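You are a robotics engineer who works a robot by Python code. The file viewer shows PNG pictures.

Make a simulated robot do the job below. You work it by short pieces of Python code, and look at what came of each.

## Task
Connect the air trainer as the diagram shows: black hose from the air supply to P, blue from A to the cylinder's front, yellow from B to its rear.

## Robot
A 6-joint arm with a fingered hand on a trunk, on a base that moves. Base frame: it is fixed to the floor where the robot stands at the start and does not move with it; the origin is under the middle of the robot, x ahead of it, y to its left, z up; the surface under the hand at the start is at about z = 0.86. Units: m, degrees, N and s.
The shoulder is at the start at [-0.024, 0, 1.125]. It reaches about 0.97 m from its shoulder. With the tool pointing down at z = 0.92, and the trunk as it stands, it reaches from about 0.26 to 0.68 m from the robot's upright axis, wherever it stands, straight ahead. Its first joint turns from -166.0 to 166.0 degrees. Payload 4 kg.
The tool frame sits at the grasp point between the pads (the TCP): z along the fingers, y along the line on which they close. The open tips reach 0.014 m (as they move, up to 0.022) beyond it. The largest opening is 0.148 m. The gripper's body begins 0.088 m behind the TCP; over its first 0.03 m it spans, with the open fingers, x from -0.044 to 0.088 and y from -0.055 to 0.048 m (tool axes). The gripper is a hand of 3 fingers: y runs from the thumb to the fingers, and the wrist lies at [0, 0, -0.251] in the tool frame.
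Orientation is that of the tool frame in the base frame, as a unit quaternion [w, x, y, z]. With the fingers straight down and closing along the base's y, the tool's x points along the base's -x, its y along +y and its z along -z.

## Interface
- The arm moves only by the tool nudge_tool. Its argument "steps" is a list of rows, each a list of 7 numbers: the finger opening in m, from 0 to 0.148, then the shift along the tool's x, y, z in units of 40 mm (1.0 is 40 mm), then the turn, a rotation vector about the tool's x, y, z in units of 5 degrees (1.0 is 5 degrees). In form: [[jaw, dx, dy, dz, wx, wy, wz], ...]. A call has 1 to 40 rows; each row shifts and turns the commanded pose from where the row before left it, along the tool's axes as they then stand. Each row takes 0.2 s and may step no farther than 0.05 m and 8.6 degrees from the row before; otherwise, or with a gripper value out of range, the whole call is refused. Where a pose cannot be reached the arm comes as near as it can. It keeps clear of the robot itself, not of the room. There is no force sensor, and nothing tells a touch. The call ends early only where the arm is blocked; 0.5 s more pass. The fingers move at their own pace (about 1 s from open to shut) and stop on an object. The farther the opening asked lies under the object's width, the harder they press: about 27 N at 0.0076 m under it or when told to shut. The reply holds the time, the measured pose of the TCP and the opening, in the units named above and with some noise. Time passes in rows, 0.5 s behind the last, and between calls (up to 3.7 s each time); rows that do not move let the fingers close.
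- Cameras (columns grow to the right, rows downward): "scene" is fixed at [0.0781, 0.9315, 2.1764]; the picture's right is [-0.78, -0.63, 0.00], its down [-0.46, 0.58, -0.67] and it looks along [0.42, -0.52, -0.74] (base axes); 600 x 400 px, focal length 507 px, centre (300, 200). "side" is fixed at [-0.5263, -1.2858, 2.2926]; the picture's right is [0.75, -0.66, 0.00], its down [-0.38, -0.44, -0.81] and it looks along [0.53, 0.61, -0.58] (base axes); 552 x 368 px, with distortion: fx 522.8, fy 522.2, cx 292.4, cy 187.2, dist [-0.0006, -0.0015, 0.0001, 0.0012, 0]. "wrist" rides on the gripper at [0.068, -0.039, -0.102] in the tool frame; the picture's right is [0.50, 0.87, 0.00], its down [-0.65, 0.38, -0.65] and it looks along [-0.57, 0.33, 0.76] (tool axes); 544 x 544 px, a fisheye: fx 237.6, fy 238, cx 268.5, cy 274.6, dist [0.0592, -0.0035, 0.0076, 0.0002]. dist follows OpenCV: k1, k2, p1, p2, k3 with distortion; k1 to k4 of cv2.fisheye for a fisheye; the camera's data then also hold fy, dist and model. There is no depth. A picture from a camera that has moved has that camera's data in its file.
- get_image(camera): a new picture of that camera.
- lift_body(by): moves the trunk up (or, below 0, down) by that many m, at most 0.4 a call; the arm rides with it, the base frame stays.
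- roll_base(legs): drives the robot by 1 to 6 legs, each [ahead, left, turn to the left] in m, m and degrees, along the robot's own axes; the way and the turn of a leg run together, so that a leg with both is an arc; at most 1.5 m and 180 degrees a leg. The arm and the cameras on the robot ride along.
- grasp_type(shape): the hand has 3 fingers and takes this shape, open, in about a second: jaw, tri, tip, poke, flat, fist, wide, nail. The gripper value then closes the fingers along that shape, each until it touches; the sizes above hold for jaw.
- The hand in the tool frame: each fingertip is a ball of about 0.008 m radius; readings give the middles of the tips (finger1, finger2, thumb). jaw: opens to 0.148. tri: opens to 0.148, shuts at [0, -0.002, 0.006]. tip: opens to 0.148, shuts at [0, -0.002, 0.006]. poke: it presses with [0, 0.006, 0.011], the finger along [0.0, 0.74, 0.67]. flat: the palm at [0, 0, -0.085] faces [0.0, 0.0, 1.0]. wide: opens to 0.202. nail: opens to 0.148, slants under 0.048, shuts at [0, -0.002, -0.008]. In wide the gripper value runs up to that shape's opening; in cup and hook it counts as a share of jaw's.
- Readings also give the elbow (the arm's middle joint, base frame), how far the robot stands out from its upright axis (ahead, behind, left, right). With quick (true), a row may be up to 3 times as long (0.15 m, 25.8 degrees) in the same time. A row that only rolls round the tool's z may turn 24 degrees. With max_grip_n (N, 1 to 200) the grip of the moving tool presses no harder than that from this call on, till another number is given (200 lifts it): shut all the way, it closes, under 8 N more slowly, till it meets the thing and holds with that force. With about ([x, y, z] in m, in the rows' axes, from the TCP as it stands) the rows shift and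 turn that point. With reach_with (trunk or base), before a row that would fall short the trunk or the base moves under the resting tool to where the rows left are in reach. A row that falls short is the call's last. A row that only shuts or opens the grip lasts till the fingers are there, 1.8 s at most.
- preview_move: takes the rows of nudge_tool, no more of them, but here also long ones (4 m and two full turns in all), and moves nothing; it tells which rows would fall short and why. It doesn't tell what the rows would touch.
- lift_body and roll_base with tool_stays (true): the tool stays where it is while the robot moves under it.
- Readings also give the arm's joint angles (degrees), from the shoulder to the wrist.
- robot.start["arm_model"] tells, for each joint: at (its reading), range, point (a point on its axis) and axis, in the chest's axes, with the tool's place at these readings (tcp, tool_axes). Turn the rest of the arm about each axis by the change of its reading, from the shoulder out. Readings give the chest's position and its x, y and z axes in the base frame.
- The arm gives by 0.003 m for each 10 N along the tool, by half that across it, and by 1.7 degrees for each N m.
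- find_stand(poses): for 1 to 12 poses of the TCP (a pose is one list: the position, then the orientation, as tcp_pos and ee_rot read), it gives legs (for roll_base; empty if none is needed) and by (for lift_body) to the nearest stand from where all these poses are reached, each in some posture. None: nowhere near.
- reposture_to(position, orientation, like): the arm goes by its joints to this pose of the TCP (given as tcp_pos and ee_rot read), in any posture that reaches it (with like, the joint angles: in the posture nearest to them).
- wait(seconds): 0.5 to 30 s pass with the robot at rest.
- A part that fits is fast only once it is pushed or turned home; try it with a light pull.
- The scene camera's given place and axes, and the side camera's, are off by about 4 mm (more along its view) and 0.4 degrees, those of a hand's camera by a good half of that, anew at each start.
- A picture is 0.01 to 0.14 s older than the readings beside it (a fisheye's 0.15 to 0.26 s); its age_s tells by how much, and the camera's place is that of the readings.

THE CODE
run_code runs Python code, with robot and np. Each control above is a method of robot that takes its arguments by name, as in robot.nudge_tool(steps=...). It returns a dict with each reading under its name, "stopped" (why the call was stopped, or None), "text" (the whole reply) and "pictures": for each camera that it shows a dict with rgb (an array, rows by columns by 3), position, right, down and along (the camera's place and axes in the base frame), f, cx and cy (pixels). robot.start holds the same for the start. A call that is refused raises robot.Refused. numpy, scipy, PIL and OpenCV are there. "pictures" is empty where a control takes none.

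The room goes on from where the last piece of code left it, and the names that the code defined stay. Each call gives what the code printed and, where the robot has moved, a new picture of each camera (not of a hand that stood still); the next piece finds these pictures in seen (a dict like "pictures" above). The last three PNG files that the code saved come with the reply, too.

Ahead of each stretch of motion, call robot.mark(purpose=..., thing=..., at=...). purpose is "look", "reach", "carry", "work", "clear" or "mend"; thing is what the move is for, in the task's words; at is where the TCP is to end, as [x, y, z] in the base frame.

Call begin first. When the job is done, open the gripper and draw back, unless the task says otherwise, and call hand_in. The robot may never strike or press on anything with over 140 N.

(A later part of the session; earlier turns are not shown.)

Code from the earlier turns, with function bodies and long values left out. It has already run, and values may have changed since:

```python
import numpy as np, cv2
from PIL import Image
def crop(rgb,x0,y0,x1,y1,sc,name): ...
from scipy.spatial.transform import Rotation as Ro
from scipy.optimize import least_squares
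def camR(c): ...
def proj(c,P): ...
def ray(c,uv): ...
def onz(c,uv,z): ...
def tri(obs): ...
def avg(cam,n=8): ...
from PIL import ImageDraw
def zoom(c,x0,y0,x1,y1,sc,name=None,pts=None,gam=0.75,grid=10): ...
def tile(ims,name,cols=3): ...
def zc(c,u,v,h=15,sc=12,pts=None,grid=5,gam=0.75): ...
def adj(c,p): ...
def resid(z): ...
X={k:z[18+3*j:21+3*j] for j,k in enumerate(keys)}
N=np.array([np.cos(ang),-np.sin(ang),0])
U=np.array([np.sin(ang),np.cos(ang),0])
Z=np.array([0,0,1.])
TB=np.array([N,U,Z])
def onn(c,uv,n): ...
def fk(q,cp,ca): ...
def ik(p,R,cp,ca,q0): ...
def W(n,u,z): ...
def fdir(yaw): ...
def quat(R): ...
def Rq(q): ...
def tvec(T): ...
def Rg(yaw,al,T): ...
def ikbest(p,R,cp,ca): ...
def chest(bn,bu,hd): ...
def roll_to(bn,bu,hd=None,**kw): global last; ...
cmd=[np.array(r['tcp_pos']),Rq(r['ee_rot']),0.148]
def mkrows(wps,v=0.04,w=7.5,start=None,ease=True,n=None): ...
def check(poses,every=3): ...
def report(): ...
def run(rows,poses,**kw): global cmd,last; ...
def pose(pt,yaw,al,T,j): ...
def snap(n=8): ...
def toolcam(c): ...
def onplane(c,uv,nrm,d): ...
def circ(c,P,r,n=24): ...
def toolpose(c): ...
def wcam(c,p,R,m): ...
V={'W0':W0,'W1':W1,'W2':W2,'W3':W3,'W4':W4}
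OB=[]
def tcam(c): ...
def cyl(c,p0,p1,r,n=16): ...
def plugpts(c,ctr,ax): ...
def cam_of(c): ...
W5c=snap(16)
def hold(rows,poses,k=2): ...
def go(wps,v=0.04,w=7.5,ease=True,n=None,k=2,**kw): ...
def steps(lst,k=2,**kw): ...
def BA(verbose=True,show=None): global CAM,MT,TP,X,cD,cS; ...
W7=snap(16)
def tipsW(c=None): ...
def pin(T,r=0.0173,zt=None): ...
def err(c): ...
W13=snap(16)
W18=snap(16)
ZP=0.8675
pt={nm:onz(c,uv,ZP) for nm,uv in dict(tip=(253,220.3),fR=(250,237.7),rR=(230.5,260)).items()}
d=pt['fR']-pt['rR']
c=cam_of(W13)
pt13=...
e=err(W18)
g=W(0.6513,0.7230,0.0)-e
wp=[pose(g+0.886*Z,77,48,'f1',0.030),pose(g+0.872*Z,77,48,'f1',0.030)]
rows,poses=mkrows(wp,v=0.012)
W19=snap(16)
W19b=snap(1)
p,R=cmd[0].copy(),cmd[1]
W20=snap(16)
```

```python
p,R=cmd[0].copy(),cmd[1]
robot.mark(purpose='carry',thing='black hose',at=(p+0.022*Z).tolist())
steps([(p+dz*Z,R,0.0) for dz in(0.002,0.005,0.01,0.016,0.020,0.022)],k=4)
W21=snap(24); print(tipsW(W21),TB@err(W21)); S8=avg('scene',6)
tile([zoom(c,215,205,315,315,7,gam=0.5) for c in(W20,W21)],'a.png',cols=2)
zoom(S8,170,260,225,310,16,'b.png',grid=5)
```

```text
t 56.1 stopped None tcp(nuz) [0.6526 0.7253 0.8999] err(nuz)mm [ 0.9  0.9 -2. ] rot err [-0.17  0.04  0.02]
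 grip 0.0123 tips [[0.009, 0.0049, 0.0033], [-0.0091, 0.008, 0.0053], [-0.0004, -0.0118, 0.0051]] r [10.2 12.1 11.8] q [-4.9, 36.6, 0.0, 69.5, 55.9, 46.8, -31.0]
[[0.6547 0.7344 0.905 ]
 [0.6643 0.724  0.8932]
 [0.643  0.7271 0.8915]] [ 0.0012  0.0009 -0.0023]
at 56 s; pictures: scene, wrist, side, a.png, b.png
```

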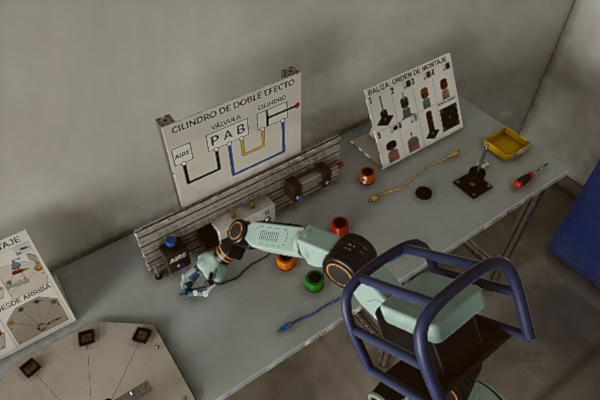

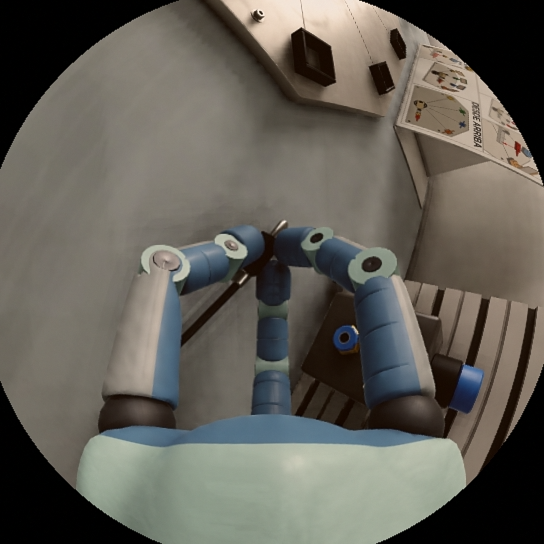

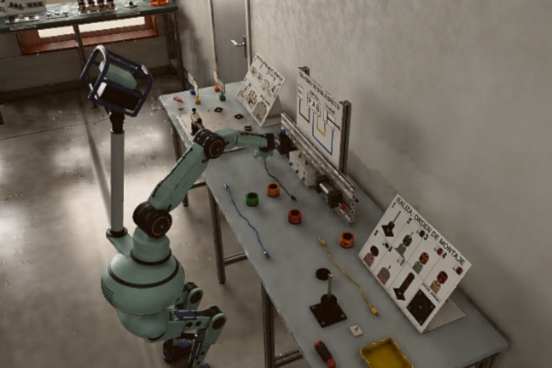

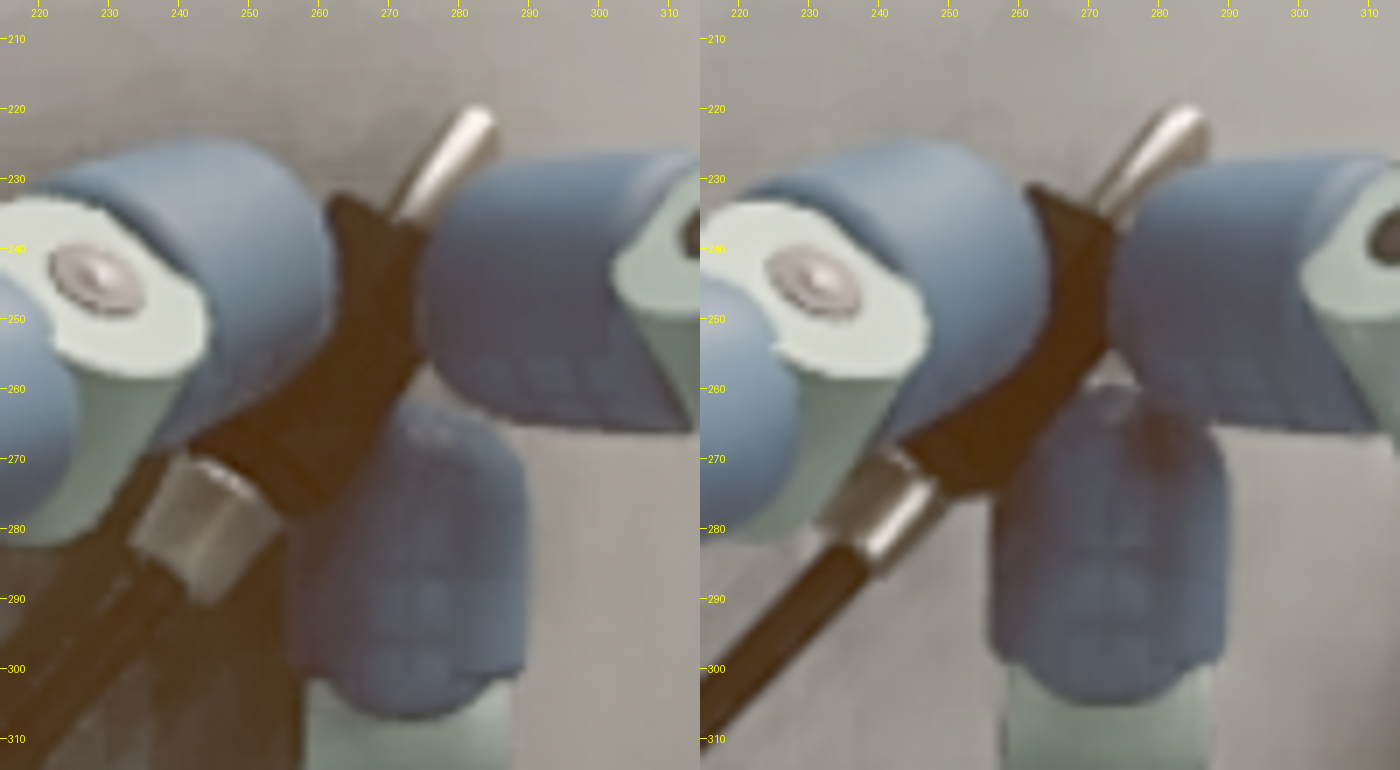

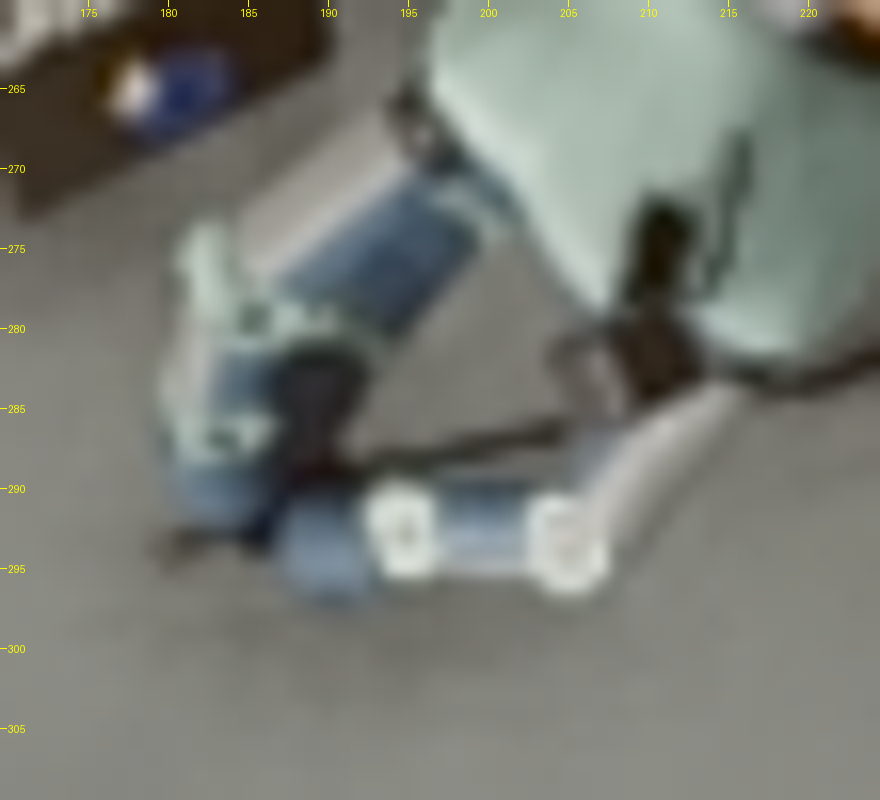

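```python
last=robot.wait(seconds=1.5); report()
W22=snap(32); tw=tipsW(W22); print(tw); S9=avg('scene',8)
c=cam_of(W22)
Pt,res=tri([(c,np.array((284.3,222.3))),(CAM['S0'],np.array((179.8,294.0)))]); print('tip',TB@Pt,res)
for zz in(0.882,0.886,0.890,0.894):
    q=onz(c,(235.3,283.3),zz); t_=onz(c,(284.3,222.3),zz); print(zz,TB@q,TB@t_,np.linalg.norm(q-t_),np.linalg.norm(q-Pt))
tile([zoom(c,222,212,302,302,9,gam=0.45,grid=5) for c in(W21,W22)],'a.png',cols=2)
zoom(S9,172,278,202,303,36,'b.png',grid=2,pts=proj(CAM['S0'],[TB.T@a for a in tw]))
```

```text
t 57.6 stopped None tcp(nuz) [0.6526 0.7253 0.8999] err(nuz)mm [ 0.9  0.9 -2. ] rot err [-0.17  0.04  0.02]
 grip 0.0123 tips [[0.009, 0.0049, 0.0033], [-0.0091, 0.008, 0.0053], [-0.0004, -0.0118, 0.0051]] r [10.2 12.1 11.8] q [-4.9, 36.6, 0.0, 69.5, 55.9, 46.8, -31.0]
[[0.6547 0.7344 0.905 ]
 [0.6643 0.724  0.8932]
 [0.643  0.7271 0.8915]]
tip [0.6548 0.753  0.8916] [-0.06 -0.05 -0.14 -0.35]
0.882 [0.652  0.7074 0.882 ] [0.6621 0.7586 0.882 ] 0.05211951571890536 0.046643259902700164
0.886 [0.6493 0.7069 0.886 ] [0.6591 0.7562 0.886 ] 0.05029568342788525 0.04675939064924076
0.89 [0.6466 0.7064 0.89  ] [0.6561 0.7539 0.89  ] 0.0484718511368651 0.047373192130444615
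0.894 [0.6439 0.7058 0.894 ] [0.653  0.7516 0.894 ] 0.04664801884584514 0.04846575956868922
at 58 s; pictures: scene, wrist, side, a.png, b.png
```

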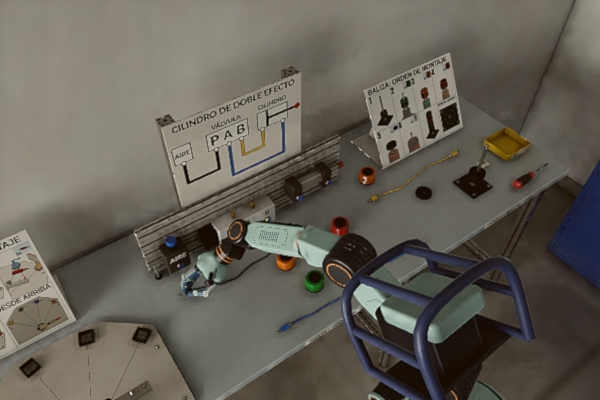

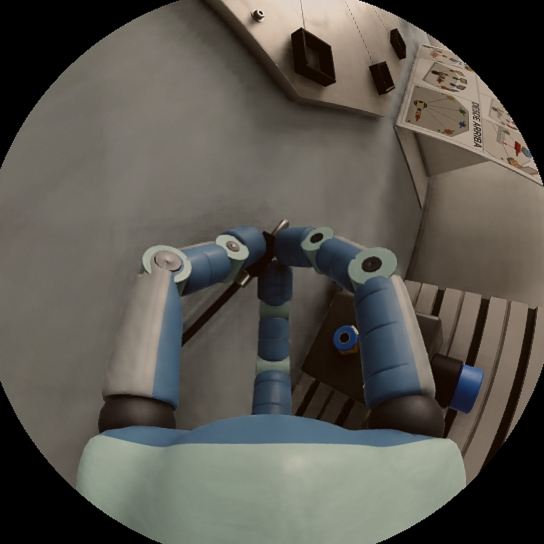

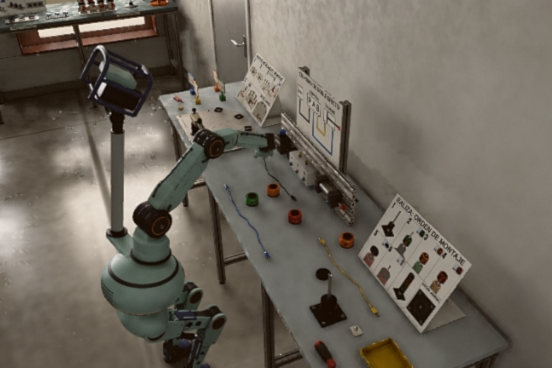

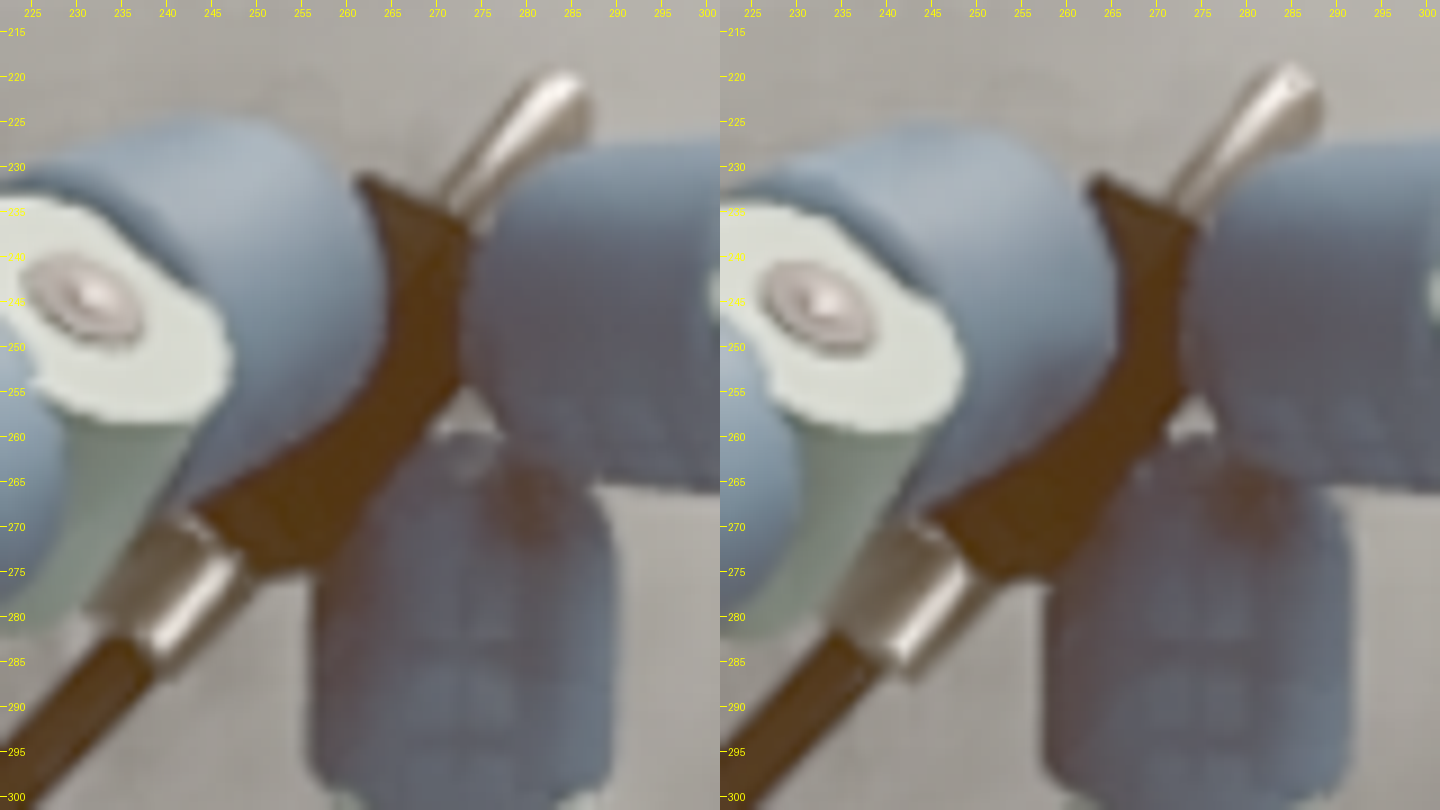

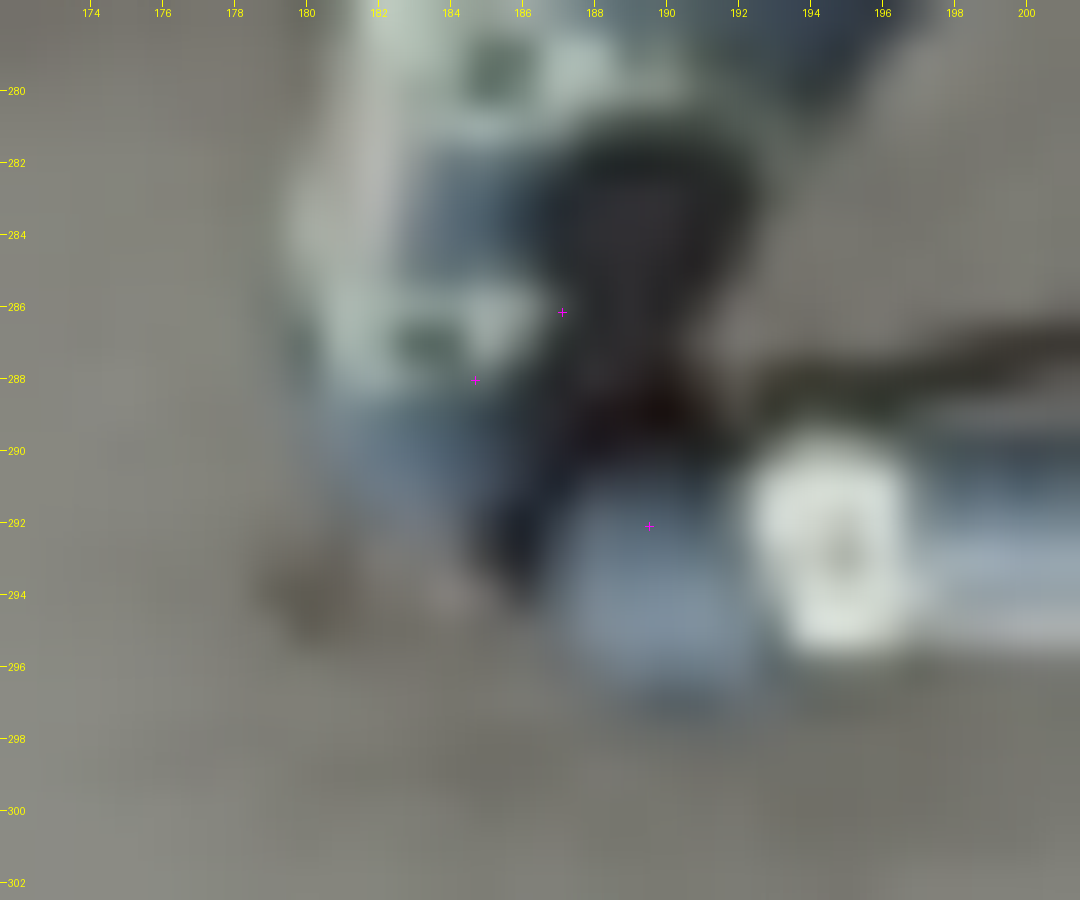

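```python
wp=[pose(W(0.658,0.720,0.912),45,47,'f1',0.0)]
robot.mark(purpose='carry',thing='black hose',at=wp[-1][0].tolist())
go(wp,v=0.008,w=4,k=2)
W23=snap(24); tw=tipsW(W23); print(tw)
tile([zoom(c,222,212,302,302,9,gam=0.45,grid=5) for c in(W22,W23)],'a.png',cols=2)
```

```text
t 60.3 stopped None tcp(nuz) [0.66   0.723  0.9208] err(nuz)mm [ 1.   1.9 -1.6] rot err [-0.1  -0.16 -0.18]
 grip 0.0105 tips [[0.0087, 0.0051, 0.0036], [-0.0076, 0.0078, 0.0049], [-0.0004, -0.0118, 0.0051]] r [10.1 10.9 11.8] q [-12.9, 27.0, 0.0, 84.0, 39.2, 15.4, 8.5]
[[0.6661 0.7287 0.9249]
 [0.668  0.7158 0.9147]
 [0.6519 0.7288 0.9119]]
at 60 s; pictures: scene, wrist, side, a.png
```

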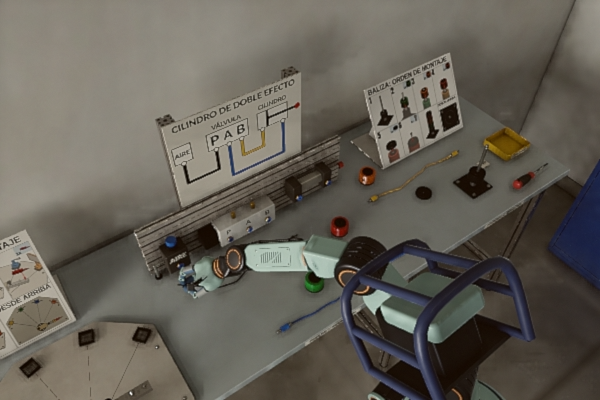

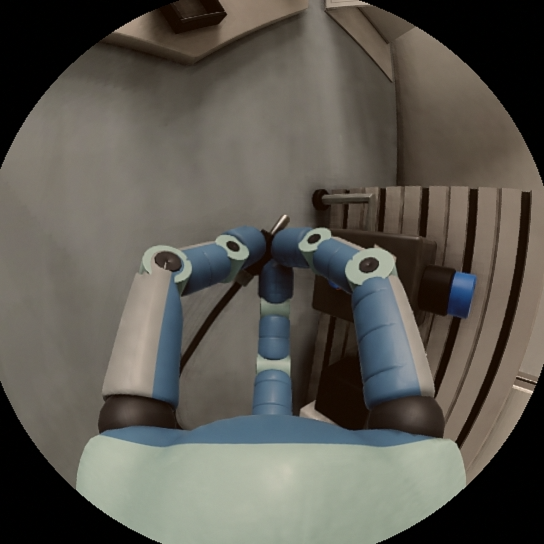

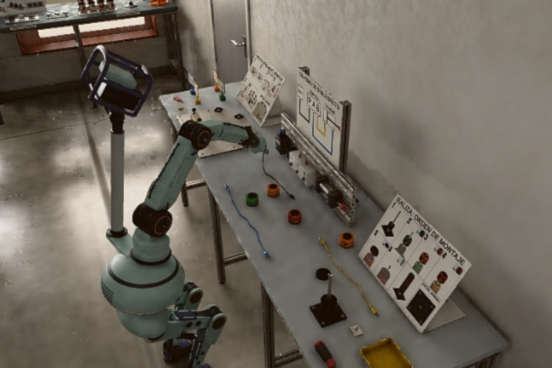

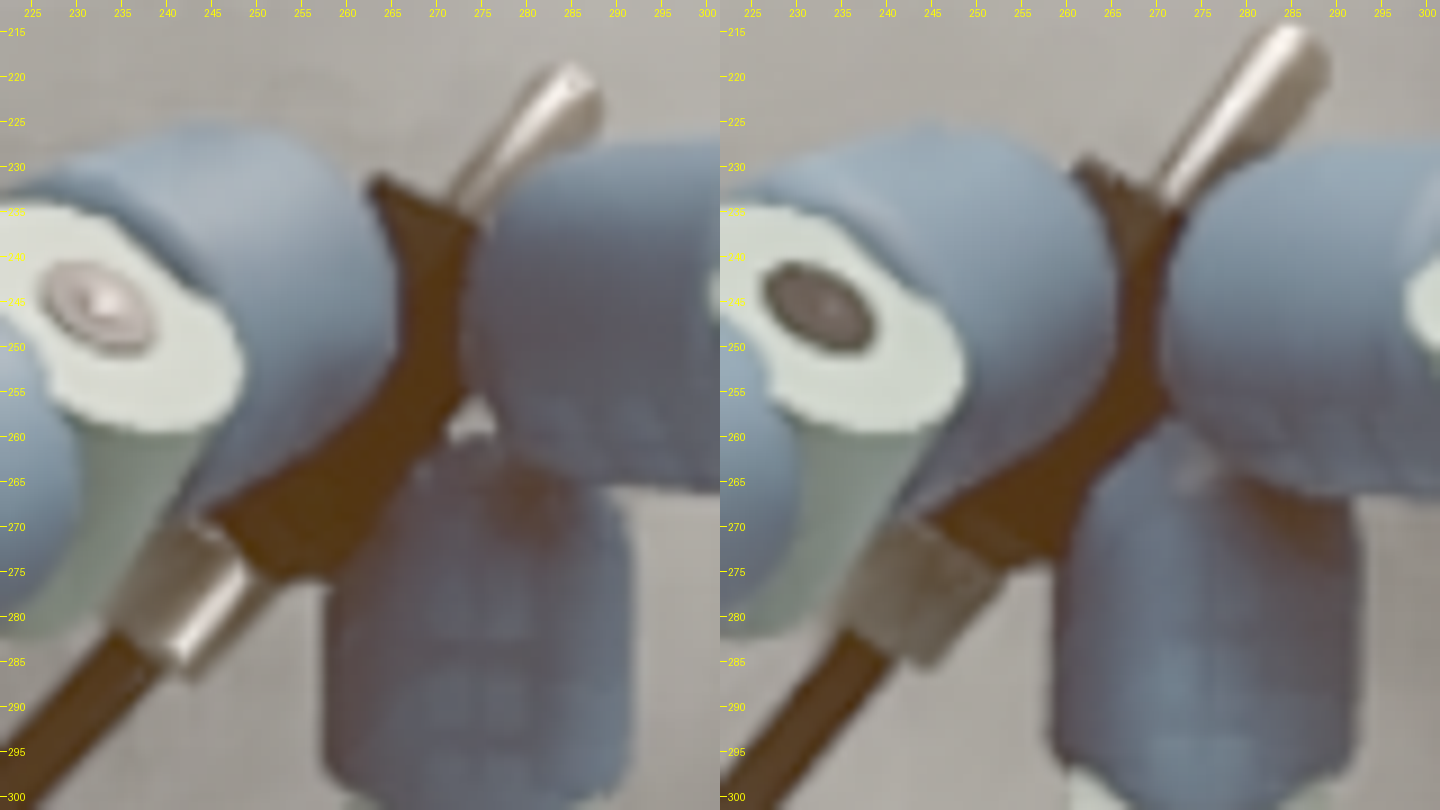

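```python
wp=[pose(W(0.674,0.7075,0.9245),-5,46,'f1',0.0)]
robot.mark(purpose='carry',thing='black hose',at=wp[-1][0].tolist())
go(wp,v=0.008,w=5,k=2)
W24=snap(24); tw=tipsW(W24); print(tw)
zoom(W24,222,182,332,302,9,'a.png',gam=0.5,grid=5)
```

```text
t 63.4 stopped None tcp(nuz) [0.677  0.7071 0.9336] err(nuz)mm [ 1.3 -0.2 -1.3] rot err [ 0.09  0.11 -0.22]
 grip 0.0104 tips [[0.0087, 0.0037, 0.0041], [-0.0076, 0.0078, 0.0049], [-0.0004, -0.0118, 0.0051]] r [ 9.5 10.9 11.8] q [-25.7, 34.2, 0.0, 69.3, -56.3, 44.3, 139.8]
[[0.6863 0.7071 0.937 ]
 [0.6775 0.6962 0.9278]
 [0.677  0.7169 0.9251]]
at 64 s; pictures: scene, wrist, side, a.png
```

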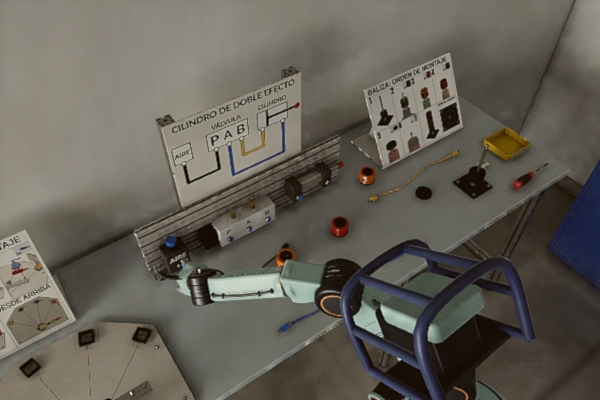

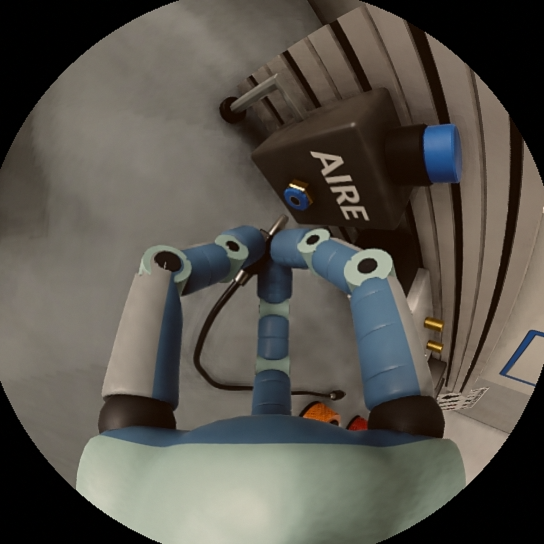

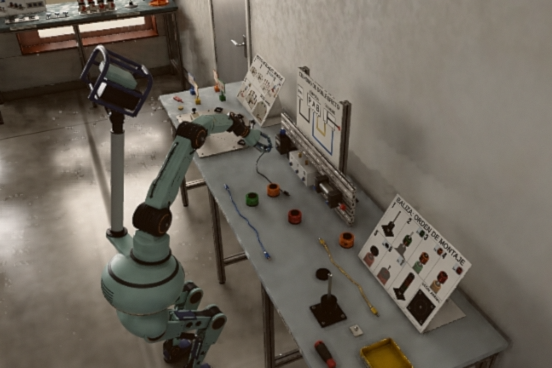

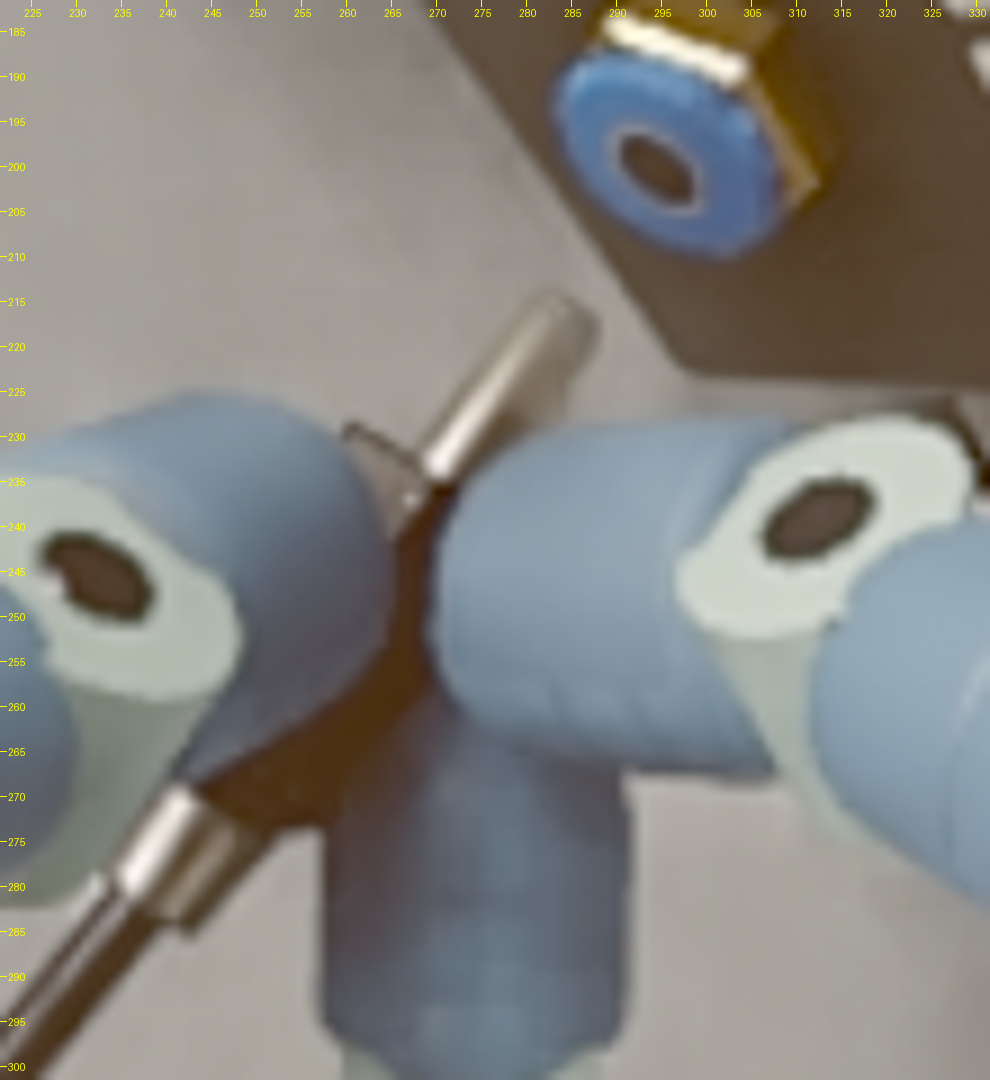

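```python
V['W24']=W24; OB.append(('W24','S',(294.5,200.5),0.3))
BA(show=['S'])
tile([zoom(W5c,222,212,302,292,7,gam=0.45,grid=5),zoom(W7,222,212,302,292,7,gam=0.45,grid=5),zoom(W13,222,230,302,310,7,gam=0.45,grid=5),zoom(W24,222,212,302,292,7,gam=0.45,grid=5)],'a.png',cols=2)
for nm,c,t_,f_ in(('W5',CAM['W5'],(281,224.7),(232,280)),('W7',cam_of(W7),(280,220.5),(238.5,283)),('W13',cam_of(W13),(294.5,239),(230.5,299))):
    print(nm,np.linalg.norm(onz(c,t_,.8675)-onz(c,f_,.8675)))
def fitplug(c,tp,st,tip,fer,L=0.0479,h0=0.003,verbose=True,T='f1'):
    p,R=tp; ft=np.array([p+R@np.array(f) for f in st['fingertips']]); i=[k for k in range(3) if k!={'f1':0,'f2':1,'th':2}[T]]
    mid=ft[i].mean(0); side=R@tvec(T)[1]
    d1,d2=ray(c,tip),ray(c,fer); o=c['position']
    def ev(x):
        a=o+d1*x[0]; b=o+d2*x[1]; ax=(a-b)/np.linalg.norm(a-b); foot=b+ax*((mid-b)@ax); return a,b,ax,foot
    def res(x):
        a,b,ax,foot=ev(x); return [(np.linalg.norm(a-b)-L)/0.0004,((foot-mid)@side)/0.001,((mid-foot)[2]-h0)/0.0015]
    r=least_squares(res,[.15,.13],x_scale=.001); a,b,ax,foot=ev(r.x); C=np.linalg.inv(r.jac.T@r.jac)
    if verbose: print('tip',TB@a,'fer',TB@b,'yaw %.1f pitch %.1f'%(np.degrees(np.arctan2(ax@U,ax@N)),np.degrees(np.arcsin(ax[2]))),'foot-mid',np.round(TB@(foot-mid)*1000,1),'tip ahead %.1f'%((a-mid)@ax*1000),'res',np.round(r.fun,1),'sd',np.sqrt(np.diag(C))*1000)
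    return a,ax
for L in(0.0473,0.0479,0.0485): a,ax=fitplug(CAM['W24'],TP['W24'],W24['st'],(284.8,217.2),(237,282),L)
print(TB@X['S'],TB@ray(CAM['W24'],(284.8,217.2)))
```

```text
mount [-1.1108 -0.273   0.3285  2.7507  0.211  -2.9198] sd [0.7734 0.5114 0.9223 1.8835 2.1612 1.9646] rms 0.4363756895869273
W12 [-0.3 -0.  -0.4  0.   0.2 -0. ]
W18 [ 0.2  0.1  0.3 -0.  -0.1  0.1]
W24 [-0. -0. -0. -0.  0. -0.]
S [0.7225 0.7101 0.9205] [0.7 0.6 0.7]
W5 0.047535229766748184
W7 0.04723301661424874
W13 0.047852364844010994
tip [0.7056 0.7115 0.9257] fer [0.6593 0.706  0.9179] yaw 6.7 pitch 9.5 foot-mid [ 0.7  1.7 -5.4] tip ahead 28.3 res [ 0.  -1.8  1.6] sd [1.5328 2.7682]
tip [0.7065 0.7106 0.9243] fer [0.6591 0.7067 0.9189] yaw 4.7 pitch 6.6 foot-mid [ 0.5  1.7 -5.4] tip ahead 29.1 res [ 0.  -1.7  1.6] sd [1.0944 2.2455]
tip [0.7072 0.7099 0.9232] fer [0.6589 0.7072 0.9196] yaw 3.3 pitch 4.3 foot-mid [ 0.3  1.7 -5.4] tip ahead 29.8 res [ 0.  -1.7  1.6] sd [0.974  2.0322]
[0.7225 0.7101 0.9205] [ 0.481  -0.4694 -0.7405]
at 64 s; pictures: a.png
```

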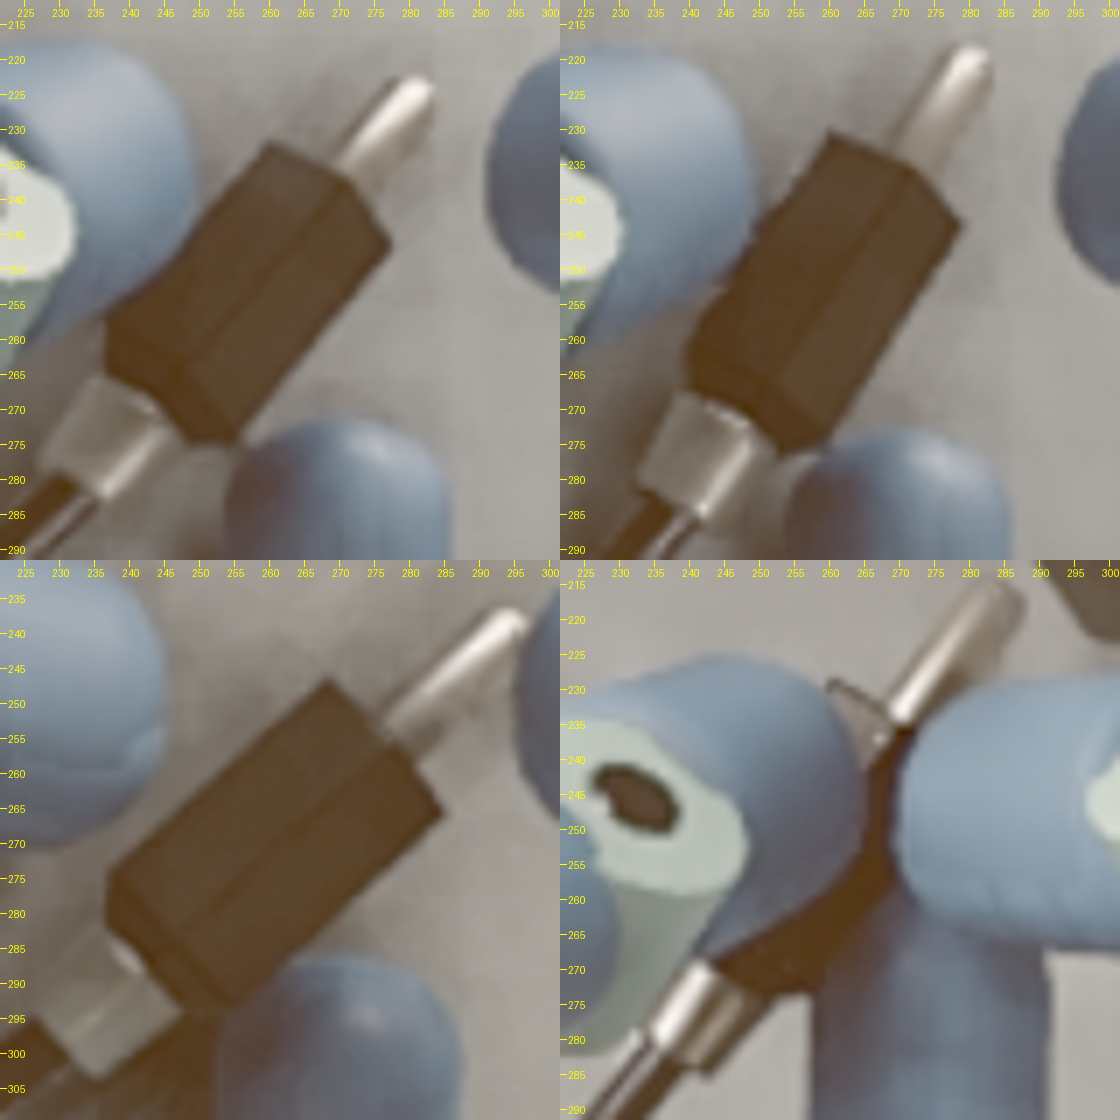

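```python
def frame(yaw,pit,roll):
    f=fdir(yaw)*np.cos(np.radians(pit))+Z*np.sin(np.radians(pit)); l=np.cross(Z,f); l/=np.linalg.norm(l); u=np.cross(f,l)
    c,s_=np.cos(np.radians(roll)),np.sin(np.radians(roll)); return f,c*l+s_*u,-s_*l+c*u
def mpt(name,P,fr,D):
    """P: centre of the body's front face. names: tip, fer, f<k>, r<k>, e<k> (k*60 deg from left, over the top)"""
    f,l,u=fr; Lb,Rh,Ls,Lf,Rf=D
    if name=='tip': return P+Ls*f
    if name=='fer': return P-(Lb+Lf)*f
    a=np.radians(60*int(name[1])); d=np.cos(a)*l+np.sin(a)*u
    return {'f':P+Rh*d,'r':P-Lb*f+Rh*d,'e':P-(Lb+Lf)*f+Rf*d}[name[0]]
TV=[(CAM['W5'],90,dict(tip=(281,224.7),f0=(260.3,231.7),f1=(271.3,237),f2=(277.5,246.7),r5=(236.5,263),r1=(247,263),r2=(255,274.3),r3=(248.5,274.7),fer=(232,280))),
(cam_of(W7),97,dict(tip=(280,220.5),f0=(260.2,230.3),f1=(271,235.5),f2=(279,243.5),r0=(239.5,261.5),r5=(241,267),r1=(251.5,264.5),r2=(259.5,274.8),r3=(253.3,276.5),fer=(238.5,283))),
(cam_of(W13),76,dict(tip=(294.5,239),f0=(268.3,246.5),f1=(279,256.5),f2=(285,265.5),r0=(236.9,274.7),r5=(236.7,281),r1=(247,283),r2=(255,293.5),r3=(250,294),fer=(230.5,299)))]
def resD(x):
    D=list(x[:4])+[.005]; r=[]
    for i,(c,y,ob) in enumerate(TV):
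        q=x[4+5*i:9+5*i]; P=W(q[0],q[1],0.8675); fr=frame(q[2]*1000,q[3]*1000,q[4]*1000)
        for k,uv in ob.items(): r+=list((proj(c,mpt(k,P,fr,D))-uv)/0.5)
    return np.array(r)
x0=[.024,.0075,.013,.01]
for c,y,ob in TV: q=TB@onz(c,ob['f1'],.8675); x0+=[q[0],q[1],y/1000,0,0]
o=least_squares(resD,x0,x_scale=.001); print(o.x[:4]*1000,np.std(o.fun)); print((o.x[4:].reshape(3,5)*1000))
DM=list(o.x[:4])+[.005]
def fithex(c,ob,x0,prior=None,sg=0.5,pr=True):
    def res(x):
        P=W(*x[:3]); fr=frame(*(x[3:]*1000)); r=[]
        for k,uv in ob.items(): r+=list((proj(c,mpt(k,P,fr,DM))-uv)/sg)
        if prior: r+=list(prior(P,fr))
        return np.array(r)
    o=least_squares(res,np.r_[x0[:3],np.array(x0[3:])/1000],x_scale=.001); sd=np.sqrt(np.diag(np.linalg.inv(o.jac.T@o.jac)))*1000
    P=W(*o.x[:3]); fr=frame(*(o.x[3:]*1000))
    if pr: print('front',o.x[:3],'ypr',np.round(o.x[3:]*1000,1),'tip',TB@mpt('tip',P,fr,DM),'sd',np.round(sd,1),'res',np.round(o.fun,1))
    return P,fr
ob=dict(tip=(284.8,217.2),f0=(259.8,229),f1=(270.5,235.5),r2=(257,273.5),fer=(237,282))
P,fr=fithex(CAM['W24'],ob,[.695,.71,.922,3,5,0])
zoom(W24,228,208,298,292,14,'a.png',gam=0.45,grid=5,pts=[proj(CAM['W24'],mpt(k,P,fr,DM)) for k in['tip','fer']+[a+str(i) for a in'fr' for i in range(6)]])
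print(tw)
```

```text
[22.7256  6.9818 16.8917 10.0388] 2.130315491249943
[[656.4007 704.0676  86.2755  -4.7409   0.8525]
 [656.6508 705.4297  93.6811  -6.0008  -2.9269]
 [656.035  733.9301  69.7062 -10.9463  -3.5775]]
front [0.692  0.7076 0.9192] ypr [ 4.2  4.2 -4.7] tip [0.7088 0.7088 0.9205] sd [0.5 0.6 1.  1.1 1.5 2.8] res [-1.4 -1.1  3.   2.5  0.1 -1.8 -1.9 -0.   0.2  0.4]
[[0.6863 0.7071 0.937 ]
 [0.6775 0.6962 0.9278]
 [0.677  0.7169 0.9251]]
at 64 s; pictures: a.png
```

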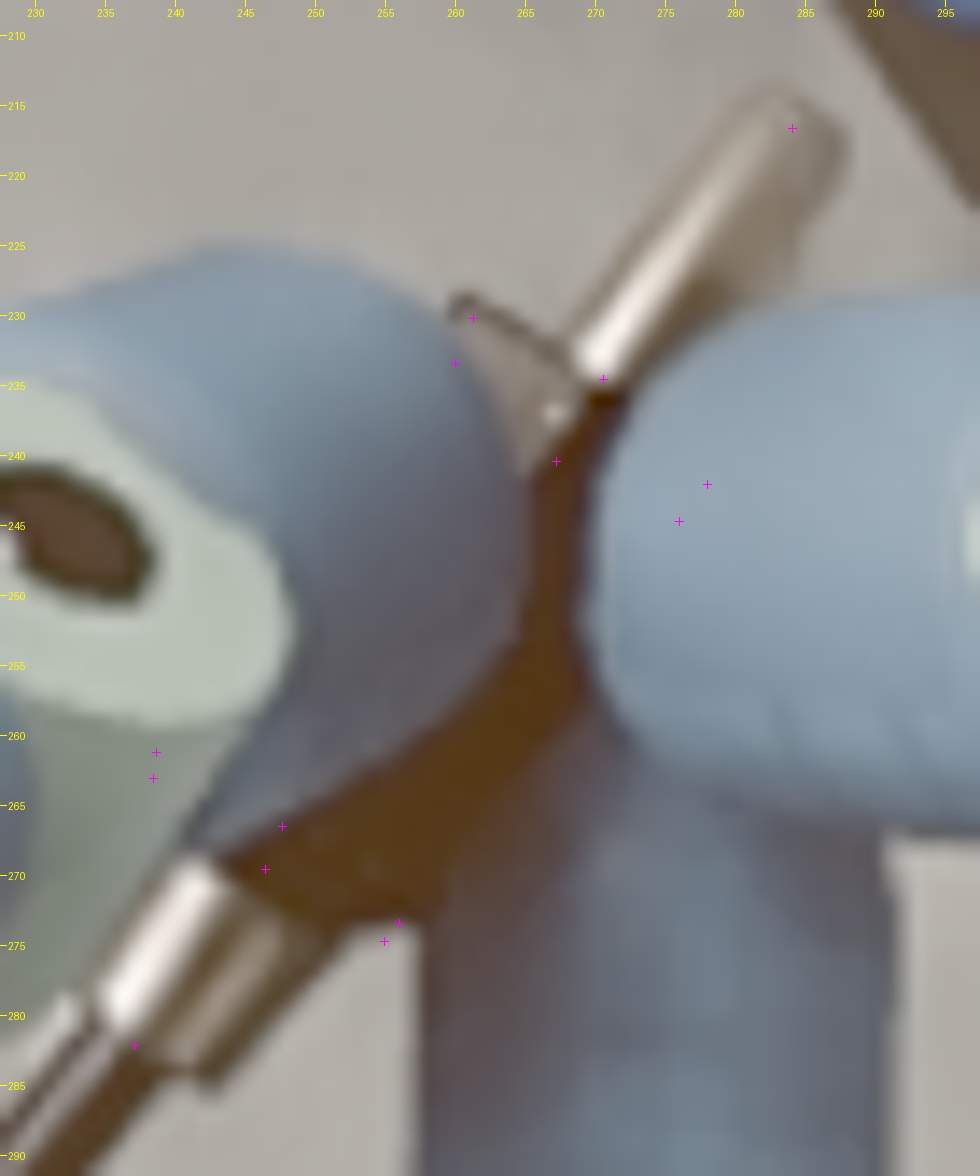

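```python
def rect(c,a,b,dist=0.135,sc=14,L=(-34,34),Wd=11,gam=0.5,lo=None):
    """virtual pinhole view looking at the middle of a-b, axis a<-b horizontal; units: mm at distance dist"""
    d1,d2=ray(c,a),ray(c,b); z=(d1+d2);z/=np.linalg.norm(z); x=d1-d2; x-=z*(x@z); x/=np.linalg.norm(x); y=np.cross(z,x)
    xs=np.arange(L[0]*sc,L[1]*sc)/sc; ys=np.arange(-Wd*sc,Wd*sc)/sc; XX,YY=np.meshgrid(xs,ys)
    P=c['position']+z*dist+XX.reshape(-1,1)*x*1e-3+YY.reshape(-1,1)*y*1e-3
    uv=proj(c,P).astype(np.float32); im=cv2.remap(c['f32'].astype(np.float32),uv[:,0].reshape(XX.shape),uv[:,1].reshape(XX.shape),cv2.INTER_CUBIC)
    im=Image.fromarray((255*(np.clip(im,0,255)/255)**gam).astype(np.uint8)); d=ImageDraw.Draw(im)
    for m in range(L[0],L[1],2):
        Xp=(m-L[0])*sc; d.line([Xp,0,Xp,5 if m%10 else 10],fill=(255,255,0))
        if m%10==0: d.text((Xp-6,11),str(m),fill=(255,255,0))
    for m in range(-10,11,2): d.line([0,(m+Wd)*sc,5 if m else 12,(m+Wd)*sc],fill=(255,255,0))
    return im
tile([rect(CAM['W5'],(281,224.7),(232,280),sc=16,L=(-30,30),Wd=9),rect(cam_of(W7),(280,220.5),(238.5,283),sc=16,L=(-30,30),Wd=9),rect(cam_of(W13),(294.5,239),(230.5,299),sc=16,L=(-30,30),Wd=9),rect(CAM['W24'],(284.8,217.2),(237,282),sc=16,L=(-30,30),Wd=9)],'a.png',cols=1)
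for c,y,ob in TV:
    a=onz(c,ob['tip'],.8675);b=onz(c,ob['fer'],.8675); m=(a+b)/2-c['position']; ax=(a-b)/np.linalg.norm(a-b); print(np.linalg.norm(m),m@ax/np.linalg.norm(m),np.linalg.norm(a-c['position']),np.linalg.norm(b-c['position']))
```

```text
0.14047950412597984 0.3969118083178537 0.15149210772453048 0.1328492472339621
0.1411412066044624 0.330162677374189 0.15059753449112342 0.1351944597162284
0.12782902578299873 0.10791721072382565 0.13256260072064974 0.1274856892597003
at 64 s; pictures: a.png
```

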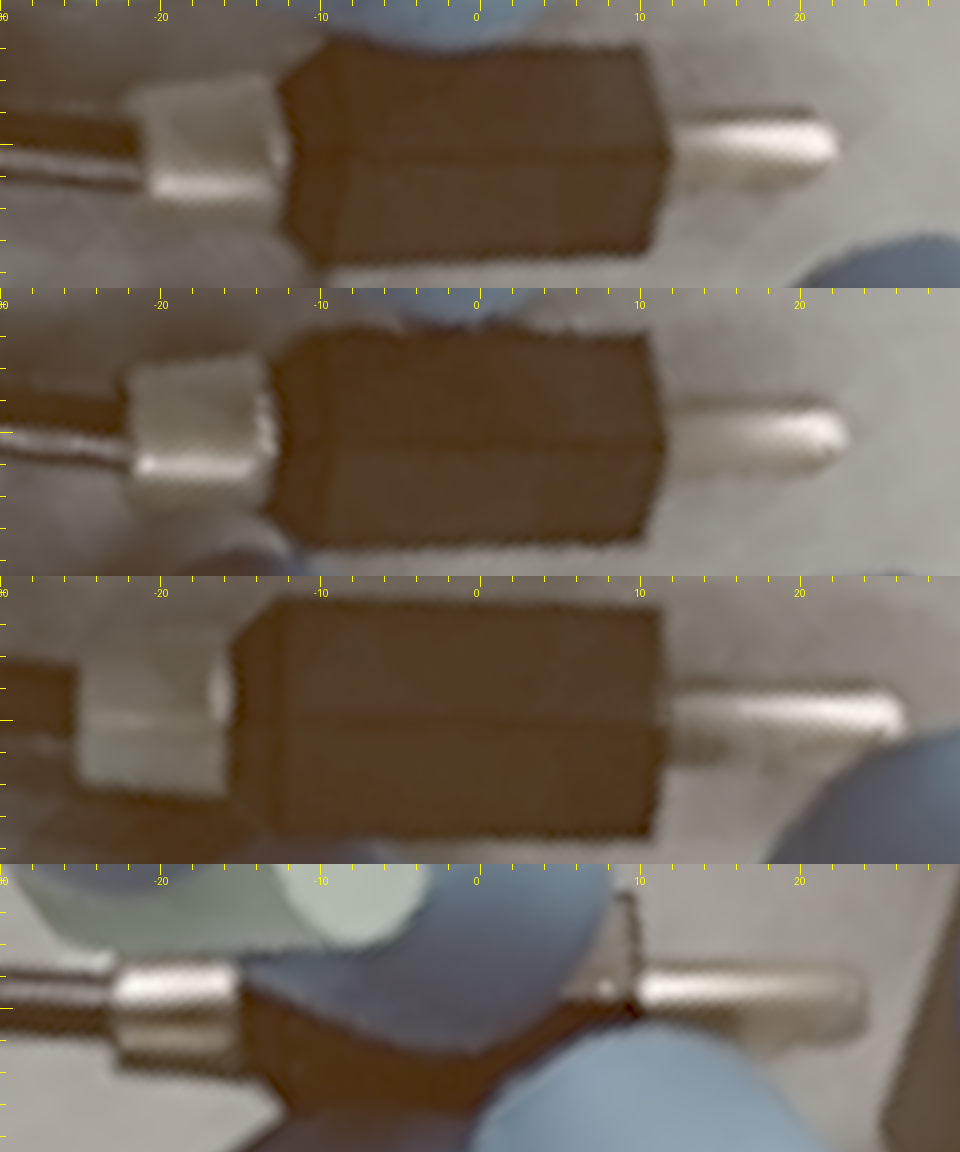

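```python
def rectframe(c,a,b):
    d1,d2=ray(c,a),ray(c,b); z=(d1+d2);z/=np.linalg.norm(z); x=d1-d2; x-=z*(x@z); x/=np.linalg.norm(x); return x,np.cross(z,x),z
def poserect(c,a,b,xf,xr,xt,yf=0,yt=0,cc=None,Ltot=49.7,pr=True):
    x,y,z=rectframe(c,a,b); tot=xt-xf; ratio=(xt-xr)/tot
    if cc is None: cc=(0.307-ratio)/0.166
    r1=z*135+x*xt+y*yt; r2=z*135+x*xf+y*yf; r1/=np.linalg.norm(r1); r2/=np.linalg.norm(r2)
    def res(d):
        A,B=r1*d[0],r2*d[1]; L=np.linalg.norm(A-B); m=(A+B)/np.linalg.norm(A+B); return [L-Ltot,((A-B)@m/L-cc)*50]
    d=least_squares(res,[145,135]).x; A=c['position']+r1*d[0]/1000; B=c['position']+r2*d[1]/1000; ax=(A-B)/np.linalg.norm(A-B)
    if pr: print('c %.2f'%cc,'d',np.round(d,1),'tip',TB@A,'yaw %.1f pitch %.1f'%(np.degrees(np.arctan2(ax@U,ax@N)),np.degrees(np.arcsin(ax[2]))))
    return A,ax
print('check on bench views')
poserect(CAM['W5'],(281,224.7),(232,280),-21.3,12,22.5); poserect(cam_of(W7),(280,220.5),(238.5,283),-22,11.7,23.1); poserect(cam_of(W13),(294.5,239),(230.5,299),-25.2,11.7,26.7)
mid=TB.T@tw[1:].mean(0)
for cc in(None,0.1,0.2):
    A,ax=poserect(CAM['W24'],(284.8,217.2),(237,282),-23,10,24.3,-0.4,-0.4,cc=cc); foot=A+ax*((mid-A)@ax); print('   foot-mid',TB@(foot-mid)*1000,(A-mid)@ax)
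```

```text
check on bench views
c 0.41 d [152.5 132.6] tip [0.6564 0.7214 0.8675] yaw 88.8 pitch -0.2
c 0.33 d [151. 135.] tip [0.6538 0.7226 0.8679] yaw 97.7 pitch 0.4
c 0.11 d [133.6 128.3] tip [0.6598 0.7507 0.8671] yaw 77.6 pitch 0.2
c 0.03 d [144.6 143.3] tip [0.7076 0.7114 0.9248] yaw 10.2 pitch 14.7
   foot-mid [ 2.4427 -0.1486 -9.0752] 0.02936139024191423
c 0.10 d [145.8 140.9] tip [0.7082 0.7109 0.9239] yaw 7.9 pitch 11.3
   foot-mid [ 1.6636  0.2722 -8.4009] 0.030159790252244273
c 0.20 d [146.2 136.4] tip [0.7084 0.7107 0.9237] yaw 4.8 pitch 6.6
   foot-mid [ 0.6022  1.5871 -6.316 ] 0.030855528755779335
at 64 s; pictures: none, as the robot has not moved
```

```python
A,ax=poserect(CAM['W24'],(284.8,217.2),(237,282),-23,10,24.3,-0.4,-0.4,cc=0.08)
def align(A,ax,tp,target,frac=1.0,j=0.0):
    """commanded pose that takes the plug tip A (axis ax) to target with its axis along N"""
    p,R=tp; rv=np.cross(ax,N); ang_=np.arcsin(np.linalg.norm(rv)); Q=Ro.from_rotvec(rv/max(np.linalg.norm(rv),1e-9)*ang_*frac).as_matrix()
    pn=target+Q@(p-A); return (cmd[0]+(pn-p),Q@cmd[1],j),(pn,Q@R)
w,(pn,Rn)=align(A,ax,TP['W24'],X['S']-0.005*N,0.9)
tt=tvec('f1')[0]
for nm,(rr,zz,rad) in dict(tip=(9.5,4.1,9),DIP=(27.5,-11.5,9),PIP=(43.5,-41,10.5)).items():
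    q=TB@(pn+Rn@(tt*rr*1e-3+np.array([0,0,zz*1e-3]))); print(nm,q,'front',q[0]+rad*1e-3)
for cn,uvs in (('W24',[(297,222.5),(251,156)]),('W11',[(304,231),(270,157)])): pass
print('face',TB@tri([(CAM['W24'],np.array((297.5,222.7))),(CAM['W12'],np.array((295.7,324)))])[0])
robot.mark(purpose='carry',thing='black hose',at=w[0].tolist())
go([w],v=0.005,w=3.5,k=2)
W25=snap(24); tw=tipsW(W25); print(tw)
zoom(W25,222,182,332,302,9,'a.png',gam=0.5,grid=5)
```

```text
c 0.08 d [145.5 141.6] tip [0.7081 0.711  0.9241] yaw 8.5 pitch 12.3
tip [0.6981 0.7078 0.9375] front 0.7071085102822819
DIP [0.7039 0.7071 0.9606] front 0.7129359914413064
PIP [0.7005 0.7089 0.9939] front 0.7109616421172634
face [0.7348 0.6769 0.8922]
t 65.0 stopped None tcp(nuz) [0.6884 0.7112 0.936 ] err(nuz)mm [ 1.2  0.7 -1.2] rot err [ 0.18  0.07 -0.21]
 grip 0.0104 tips [[0.0087, 0.0037, 0.0041], [-0.0072, 0.0063, 0.0049], [-0.0004, -0.0118, 0.0051]] r [ 9.5  9.6 11.8] q [-24.6, 44.7, 0.0, 43.4, -37.0, 63.7, 123.2]
[[0.698  0.7093 0.9373]
 [0.6862 0.7013 0.9298]
 [0.688  0.7204 0.9273]]
at 65 s; pictures: scene, wrist, side, a.png
```

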